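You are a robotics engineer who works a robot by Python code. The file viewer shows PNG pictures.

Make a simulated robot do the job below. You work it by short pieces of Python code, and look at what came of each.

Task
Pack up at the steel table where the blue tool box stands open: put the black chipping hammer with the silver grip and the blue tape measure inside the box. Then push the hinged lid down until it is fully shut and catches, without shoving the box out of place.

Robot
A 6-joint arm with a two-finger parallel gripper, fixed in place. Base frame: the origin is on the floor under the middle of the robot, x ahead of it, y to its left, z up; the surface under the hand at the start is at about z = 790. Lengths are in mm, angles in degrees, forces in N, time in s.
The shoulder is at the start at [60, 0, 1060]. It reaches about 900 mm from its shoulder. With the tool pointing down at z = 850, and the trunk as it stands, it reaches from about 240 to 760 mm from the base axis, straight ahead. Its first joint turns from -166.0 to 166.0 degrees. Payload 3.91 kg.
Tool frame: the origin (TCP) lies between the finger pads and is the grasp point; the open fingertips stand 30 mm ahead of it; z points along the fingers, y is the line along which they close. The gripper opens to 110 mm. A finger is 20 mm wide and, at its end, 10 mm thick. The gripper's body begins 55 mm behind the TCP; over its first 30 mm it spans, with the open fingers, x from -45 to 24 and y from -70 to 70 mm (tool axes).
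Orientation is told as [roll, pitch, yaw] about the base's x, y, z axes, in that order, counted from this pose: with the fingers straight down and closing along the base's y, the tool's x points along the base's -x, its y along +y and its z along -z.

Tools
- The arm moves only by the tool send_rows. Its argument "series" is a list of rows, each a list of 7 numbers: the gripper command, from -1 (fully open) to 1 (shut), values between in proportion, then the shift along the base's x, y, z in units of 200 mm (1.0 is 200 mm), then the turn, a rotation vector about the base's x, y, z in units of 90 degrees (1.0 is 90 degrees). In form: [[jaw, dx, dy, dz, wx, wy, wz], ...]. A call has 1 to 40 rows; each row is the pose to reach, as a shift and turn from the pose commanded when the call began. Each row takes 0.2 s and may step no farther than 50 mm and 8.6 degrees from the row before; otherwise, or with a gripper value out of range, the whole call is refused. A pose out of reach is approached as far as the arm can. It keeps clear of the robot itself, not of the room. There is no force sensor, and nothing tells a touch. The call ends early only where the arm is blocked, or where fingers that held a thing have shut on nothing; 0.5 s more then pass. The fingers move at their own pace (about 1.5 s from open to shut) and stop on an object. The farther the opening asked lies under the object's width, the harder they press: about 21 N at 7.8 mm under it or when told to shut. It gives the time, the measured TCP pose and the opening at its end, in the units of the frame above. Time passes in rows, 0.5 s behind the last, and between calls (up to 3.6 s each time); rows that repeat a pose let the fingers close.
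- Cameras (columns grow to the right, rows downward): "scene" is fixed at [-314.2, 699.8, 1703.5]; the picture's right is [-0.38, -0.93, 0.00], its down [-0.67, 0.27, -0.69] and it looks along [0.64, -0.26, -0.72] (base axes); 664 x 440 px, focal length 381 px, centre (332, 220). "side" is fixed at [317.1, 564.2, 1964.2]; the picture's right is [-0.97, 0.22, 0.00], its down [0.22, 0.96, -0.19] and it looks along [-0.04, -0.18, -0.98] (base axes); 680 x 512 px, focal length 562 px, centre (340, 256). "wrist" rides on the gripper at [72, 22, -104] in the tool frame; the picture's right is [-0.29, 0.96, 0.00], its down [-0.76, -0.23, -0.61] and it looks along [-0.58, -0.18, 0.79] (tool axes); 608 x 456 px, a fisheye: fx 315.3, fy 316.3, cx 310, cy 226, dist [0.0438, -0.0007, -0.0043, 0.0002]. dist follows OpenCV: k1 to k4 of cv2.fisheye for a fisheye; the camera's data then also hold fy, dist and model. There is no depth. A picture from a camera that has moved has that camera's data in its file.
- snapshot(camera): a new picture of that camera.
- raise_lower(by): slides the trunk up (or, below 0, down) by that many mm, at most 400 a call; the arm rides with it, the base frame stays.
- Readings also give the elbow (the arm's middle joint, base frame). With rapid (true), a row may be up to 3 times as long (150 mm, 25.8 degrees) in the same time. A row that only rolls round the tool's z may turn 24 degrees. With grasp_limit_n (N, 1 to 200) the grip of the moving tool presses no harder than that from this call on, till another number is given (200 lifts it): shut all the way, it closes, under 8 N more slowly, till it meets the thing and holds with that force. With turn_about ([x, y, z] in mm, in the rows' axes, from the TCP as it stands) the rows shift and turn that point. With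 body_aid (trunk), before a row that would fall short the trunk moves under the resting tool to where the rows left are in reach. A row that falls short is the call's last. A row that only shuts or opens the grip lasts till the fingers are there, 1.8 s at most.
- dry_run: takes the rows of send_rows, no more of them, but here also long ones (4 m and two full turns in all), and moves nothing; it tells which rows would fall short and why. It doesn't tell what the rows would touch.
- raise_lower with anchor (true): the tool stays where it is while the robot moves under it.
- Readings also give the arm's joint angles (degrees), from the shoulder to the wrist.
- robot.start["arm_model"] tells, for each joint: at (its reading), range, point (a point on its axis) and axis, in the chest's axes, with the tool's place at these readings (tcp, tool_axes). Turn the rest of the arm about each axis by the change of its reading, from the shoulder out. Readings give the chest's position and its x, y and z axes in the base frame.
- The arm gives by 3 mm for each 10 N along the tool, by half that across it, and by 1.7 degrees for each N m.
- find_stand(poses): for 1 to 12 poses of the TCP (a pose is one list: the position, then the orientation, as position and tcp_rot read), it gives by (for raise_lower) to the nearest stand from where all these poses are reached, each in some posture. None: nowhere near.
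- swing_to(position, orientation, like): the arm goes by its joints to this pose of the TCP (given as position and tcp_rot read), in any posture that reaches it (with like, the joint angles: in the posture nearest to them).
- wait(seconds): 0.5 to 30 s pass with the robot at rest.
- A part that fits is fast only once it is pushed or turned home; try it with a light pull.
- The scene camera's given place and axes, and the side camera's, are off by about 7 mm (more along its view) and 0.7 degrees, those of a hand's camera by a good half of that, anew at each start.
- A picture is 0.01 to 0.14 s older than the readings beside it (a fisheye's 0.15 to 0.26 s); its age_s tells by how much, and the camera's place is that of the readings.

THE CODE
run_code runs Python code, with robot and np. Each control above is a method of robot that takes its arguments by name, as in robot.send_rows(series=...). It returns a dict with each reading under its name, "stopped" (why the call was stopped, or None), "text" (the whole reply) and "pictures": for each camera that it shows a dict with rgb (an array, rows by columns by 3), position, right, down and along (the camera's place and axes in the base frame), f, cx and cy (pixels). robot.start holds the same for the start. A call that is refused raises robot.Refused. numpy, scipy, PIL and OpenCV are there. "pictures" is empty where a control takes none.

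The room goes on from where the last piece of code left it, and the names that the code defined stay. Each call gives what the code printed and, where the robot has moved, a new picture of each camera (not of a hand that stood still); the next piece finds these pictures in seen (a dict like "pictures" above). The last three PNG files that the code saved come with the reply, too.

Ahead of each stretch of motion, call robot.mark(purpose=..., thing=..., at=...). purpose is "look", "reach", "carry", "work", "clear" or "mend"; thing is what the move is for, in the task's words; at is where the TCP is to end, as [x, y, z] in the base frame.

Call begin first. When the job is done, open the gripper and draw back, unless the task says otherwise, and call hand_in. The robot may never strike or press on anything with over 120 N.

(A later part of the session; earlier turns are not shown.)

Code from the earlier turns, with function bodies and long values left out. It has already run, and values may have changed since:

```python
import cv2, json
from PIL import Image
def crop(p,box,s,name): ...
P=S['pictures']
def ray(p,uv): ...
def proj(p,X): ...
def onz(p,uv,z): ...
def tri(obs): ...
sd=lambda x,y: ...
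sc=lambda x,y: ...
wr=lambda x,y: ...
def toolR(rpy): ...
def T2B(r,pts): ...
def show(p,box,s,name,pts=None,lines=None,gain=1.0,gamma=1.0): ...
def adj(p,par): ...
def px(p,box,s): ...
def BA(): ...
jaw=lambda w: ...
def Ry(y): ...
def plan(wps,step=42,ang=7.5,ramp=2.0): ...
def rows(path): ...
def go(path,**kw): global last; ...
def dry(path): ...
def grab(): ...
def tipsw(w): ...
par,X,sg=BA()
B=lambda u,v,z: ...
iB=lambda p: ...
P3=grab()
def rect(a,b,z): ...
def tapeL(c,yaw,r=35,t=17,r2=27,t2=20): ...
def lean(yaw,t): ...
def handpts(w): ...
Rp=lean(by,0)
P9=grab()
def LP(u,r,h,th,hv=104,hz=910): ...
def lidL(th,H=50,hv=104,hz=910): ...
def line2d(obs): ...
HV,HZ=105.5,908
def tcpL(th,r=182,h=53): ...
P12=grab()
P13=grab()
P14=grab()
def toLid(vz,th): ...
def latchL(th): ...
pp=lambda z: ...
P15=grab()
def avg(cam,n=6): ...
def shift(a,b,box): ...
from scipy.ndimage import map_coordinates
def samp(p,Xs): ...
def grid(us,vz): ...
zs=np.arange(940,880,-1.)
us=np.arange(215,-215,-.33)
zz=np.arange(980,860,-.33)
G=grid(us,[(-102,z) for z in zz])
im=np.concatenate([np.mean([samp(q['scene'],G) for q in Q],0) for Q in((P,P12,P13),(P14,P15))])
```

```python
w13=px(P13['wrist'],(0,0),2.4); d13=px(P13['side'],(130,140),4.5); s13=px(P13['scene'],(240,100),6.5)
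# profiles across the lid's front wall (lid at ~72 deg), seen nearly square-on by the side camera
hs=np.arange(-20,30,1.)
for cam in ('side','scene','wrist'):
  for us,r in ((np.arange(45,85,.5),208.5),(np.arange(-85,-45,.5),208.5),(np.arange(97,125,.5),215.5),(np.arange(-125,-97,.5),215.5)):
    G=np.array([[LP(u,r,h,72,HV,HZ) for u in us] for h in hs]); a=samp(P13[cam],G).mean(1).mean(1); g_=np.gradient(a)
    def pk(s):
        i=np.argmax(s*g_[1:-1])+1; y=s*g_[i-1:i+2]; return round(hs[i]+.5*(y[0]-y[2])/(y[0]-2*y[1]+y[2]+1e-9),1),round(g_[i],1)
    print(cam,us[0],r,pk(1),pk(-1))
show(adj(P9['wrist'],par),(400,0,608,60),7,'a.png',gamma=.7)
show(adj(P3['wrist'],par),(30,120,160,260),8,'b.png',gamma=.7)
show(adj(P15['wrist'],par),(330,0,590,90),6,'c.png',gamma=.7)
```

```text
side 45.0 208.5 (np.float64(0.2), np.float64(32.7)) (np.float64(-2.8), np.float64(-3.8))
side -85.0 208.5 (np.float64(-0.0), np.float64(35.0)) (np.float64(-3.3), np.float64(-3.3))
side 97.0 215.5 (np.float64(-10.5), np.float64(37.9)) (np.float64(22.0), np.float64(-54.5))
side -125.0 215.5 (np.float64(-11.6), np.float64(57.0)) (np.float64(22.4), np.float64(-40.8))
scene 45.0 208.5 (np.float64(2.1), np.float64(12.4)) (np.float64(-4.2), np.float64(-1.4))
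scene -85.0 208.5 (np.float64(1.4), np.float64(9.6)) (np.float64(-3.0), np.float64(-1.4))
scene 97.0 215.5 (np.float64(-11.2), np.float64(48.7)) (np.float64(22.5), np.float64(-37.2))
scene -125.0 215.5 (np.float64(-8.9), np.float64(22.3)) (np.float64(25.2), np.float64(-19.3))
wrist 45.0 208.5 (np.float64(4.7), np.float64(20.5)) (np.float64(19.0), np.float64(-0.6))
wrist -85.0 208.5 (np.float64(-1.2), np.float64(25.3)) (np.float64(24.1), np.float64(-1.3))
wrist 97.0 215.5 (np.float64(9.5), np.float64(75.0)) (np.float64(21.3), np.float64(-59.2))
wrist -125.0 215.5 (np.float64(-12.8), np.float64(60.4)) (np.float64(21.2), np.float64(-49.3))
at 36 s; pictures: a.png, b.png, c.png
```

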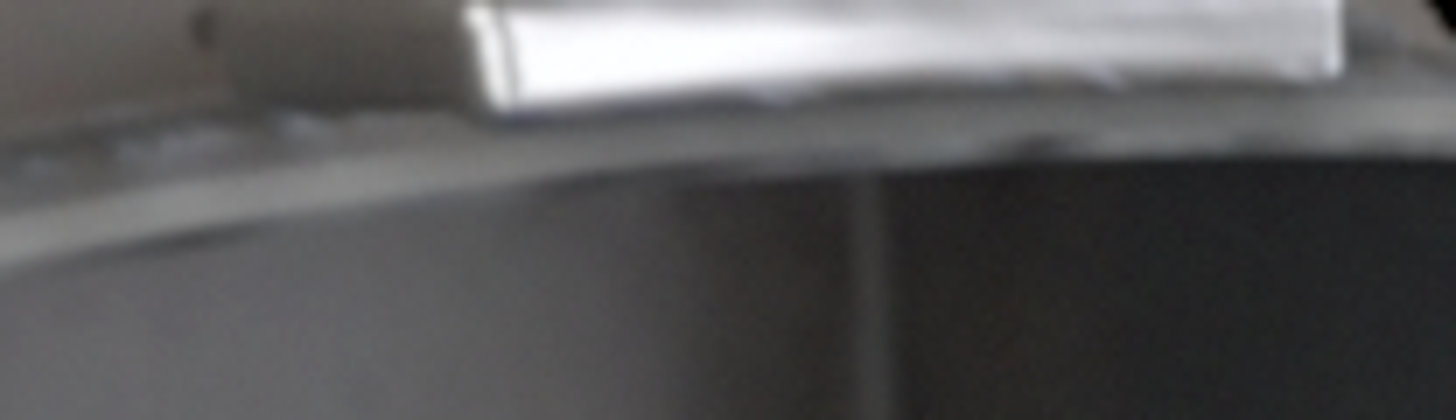

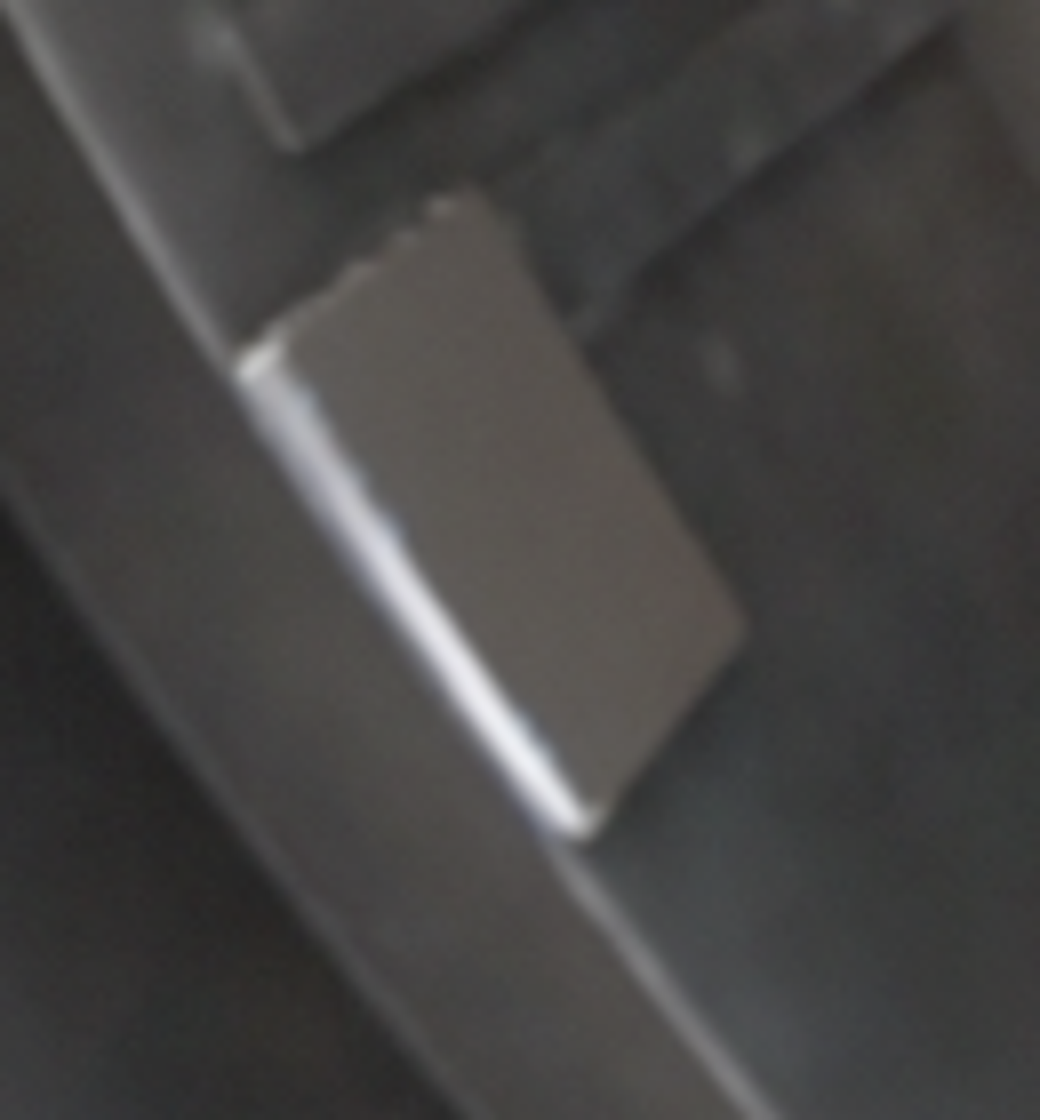

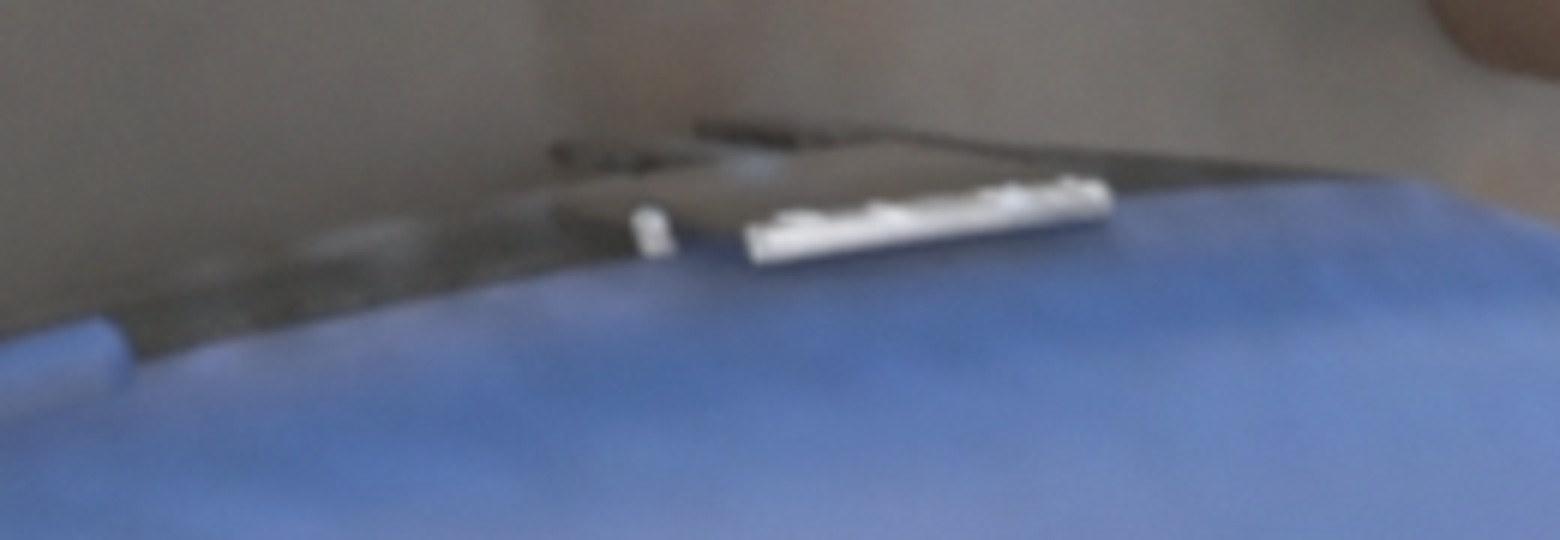

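```python
end=B(-30,-110,1190)
robot.mark(purpose='clear',thing='hinged lid of the tool box',at=[float(v) for v in end])
r16=go(plan([(pp(1030),Rp,62,25),(end,Rp,110,38)]))
```

```text
time_s: 38.6
position: [247.9, 449.7, 1191.0]
tcp_rot: [0.0, -0.1, -26.9]
grip_width: 109.6
joint angles: [-67.3, 28.8, 0.0, 55.4, -0.1, 95.7, 94.2]
elbow: [118.8, 136.8, 1393.4]
joints allow a turn about the tool's z of: [70.0, -260.0]
trunk travel left (down, up): [-500.0, 90.0]
chest position: [0.4, 0.9, 1058.8]
chest axes: [[1.0, 0.0, -0.0001], [0.0, 1.0, -0.0014], [0.0001, 0.0014, 1.0]]
stopped None cmd [ 249.4  450.8 1190. ] [  0.    0.  -27.1]
at 39 s; pictures: scene, wrist, side
```

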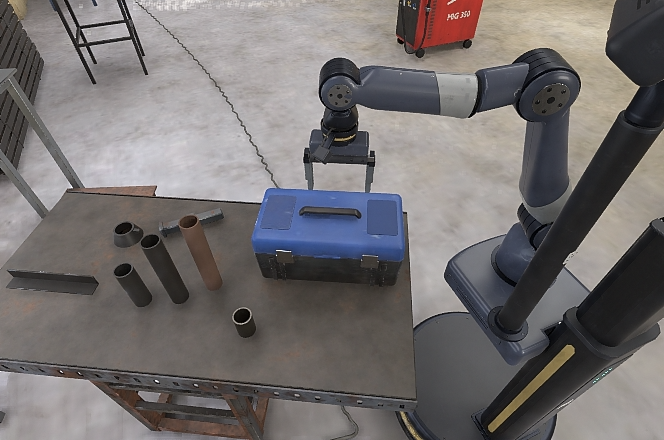

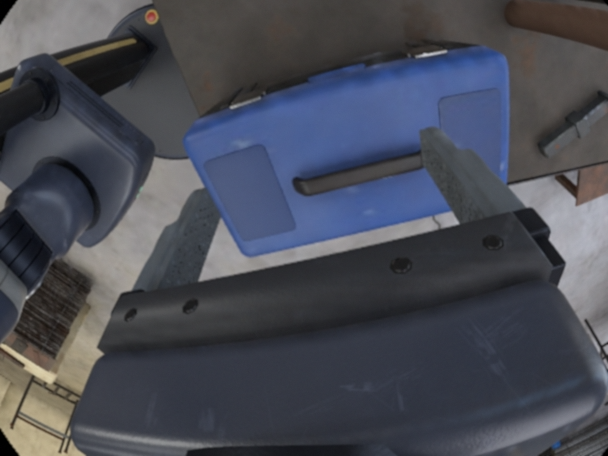

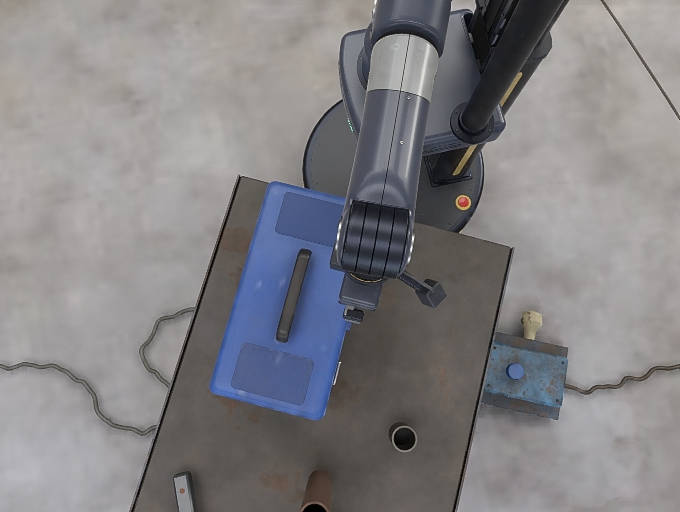

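```python
P16=grab()
for n,bx in {'latchL':(274,246,294,254),'latchR':(360,251,380,259),'panelR':(364,225,402,240)}.items(): print('vs pressed',n,shift(P15['scene'],P16['scene'],bx))
for n,bx in {'box low':(256,266,292,284),'box lowR':(364,272,400,290),'short pipe':(228,310,260,342),'pipes':(105,210,226,310)}.items(): print('vs start',n,shift(P['scene'],P16['scene'],bx))
show(adj(P16['scene'],par),(100,150,430,350),4.4,'b.png',gamma=.75)
```

```text
vs pressed latchL ([-0.13, 0.03], 0.992)
vs pressed latchR ([0.14, 0.02], 0.979)
vs pressed panelR ([0.01, 0.01], 0.99)
vs start box low ([-0.03, -0.0], 0.991)
vs start box lowR ([-0.02, 0.05], 0.996)
vs start short pipe ([0.0, -0.0], 0.997)
vs start pipes ([-0.01, -0.01], 0.999)
at 39 s; pictures: b.png
```

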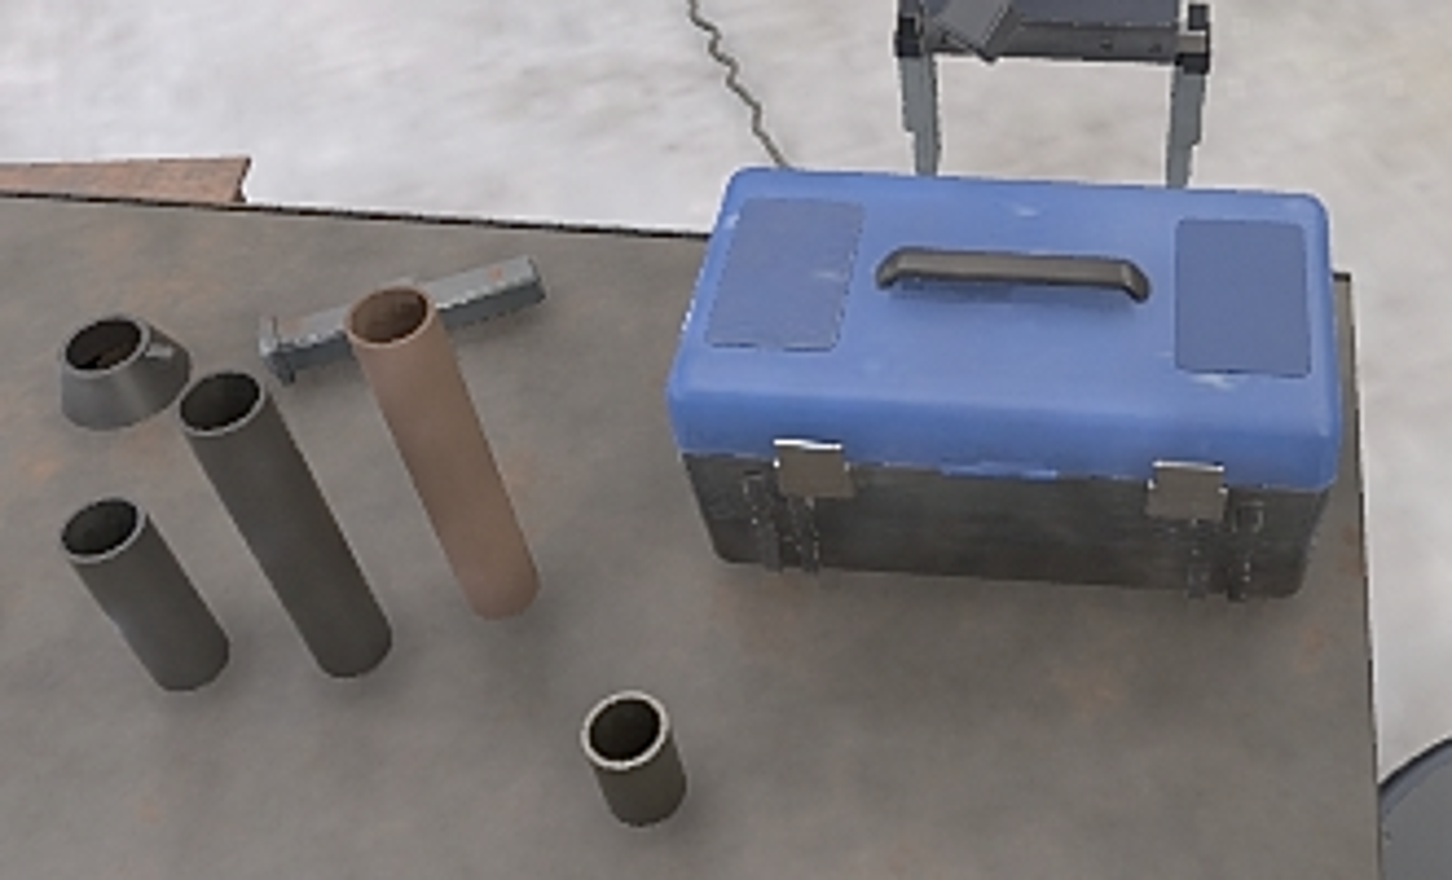

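Request:
hand_in()

```text
Handed in.
```

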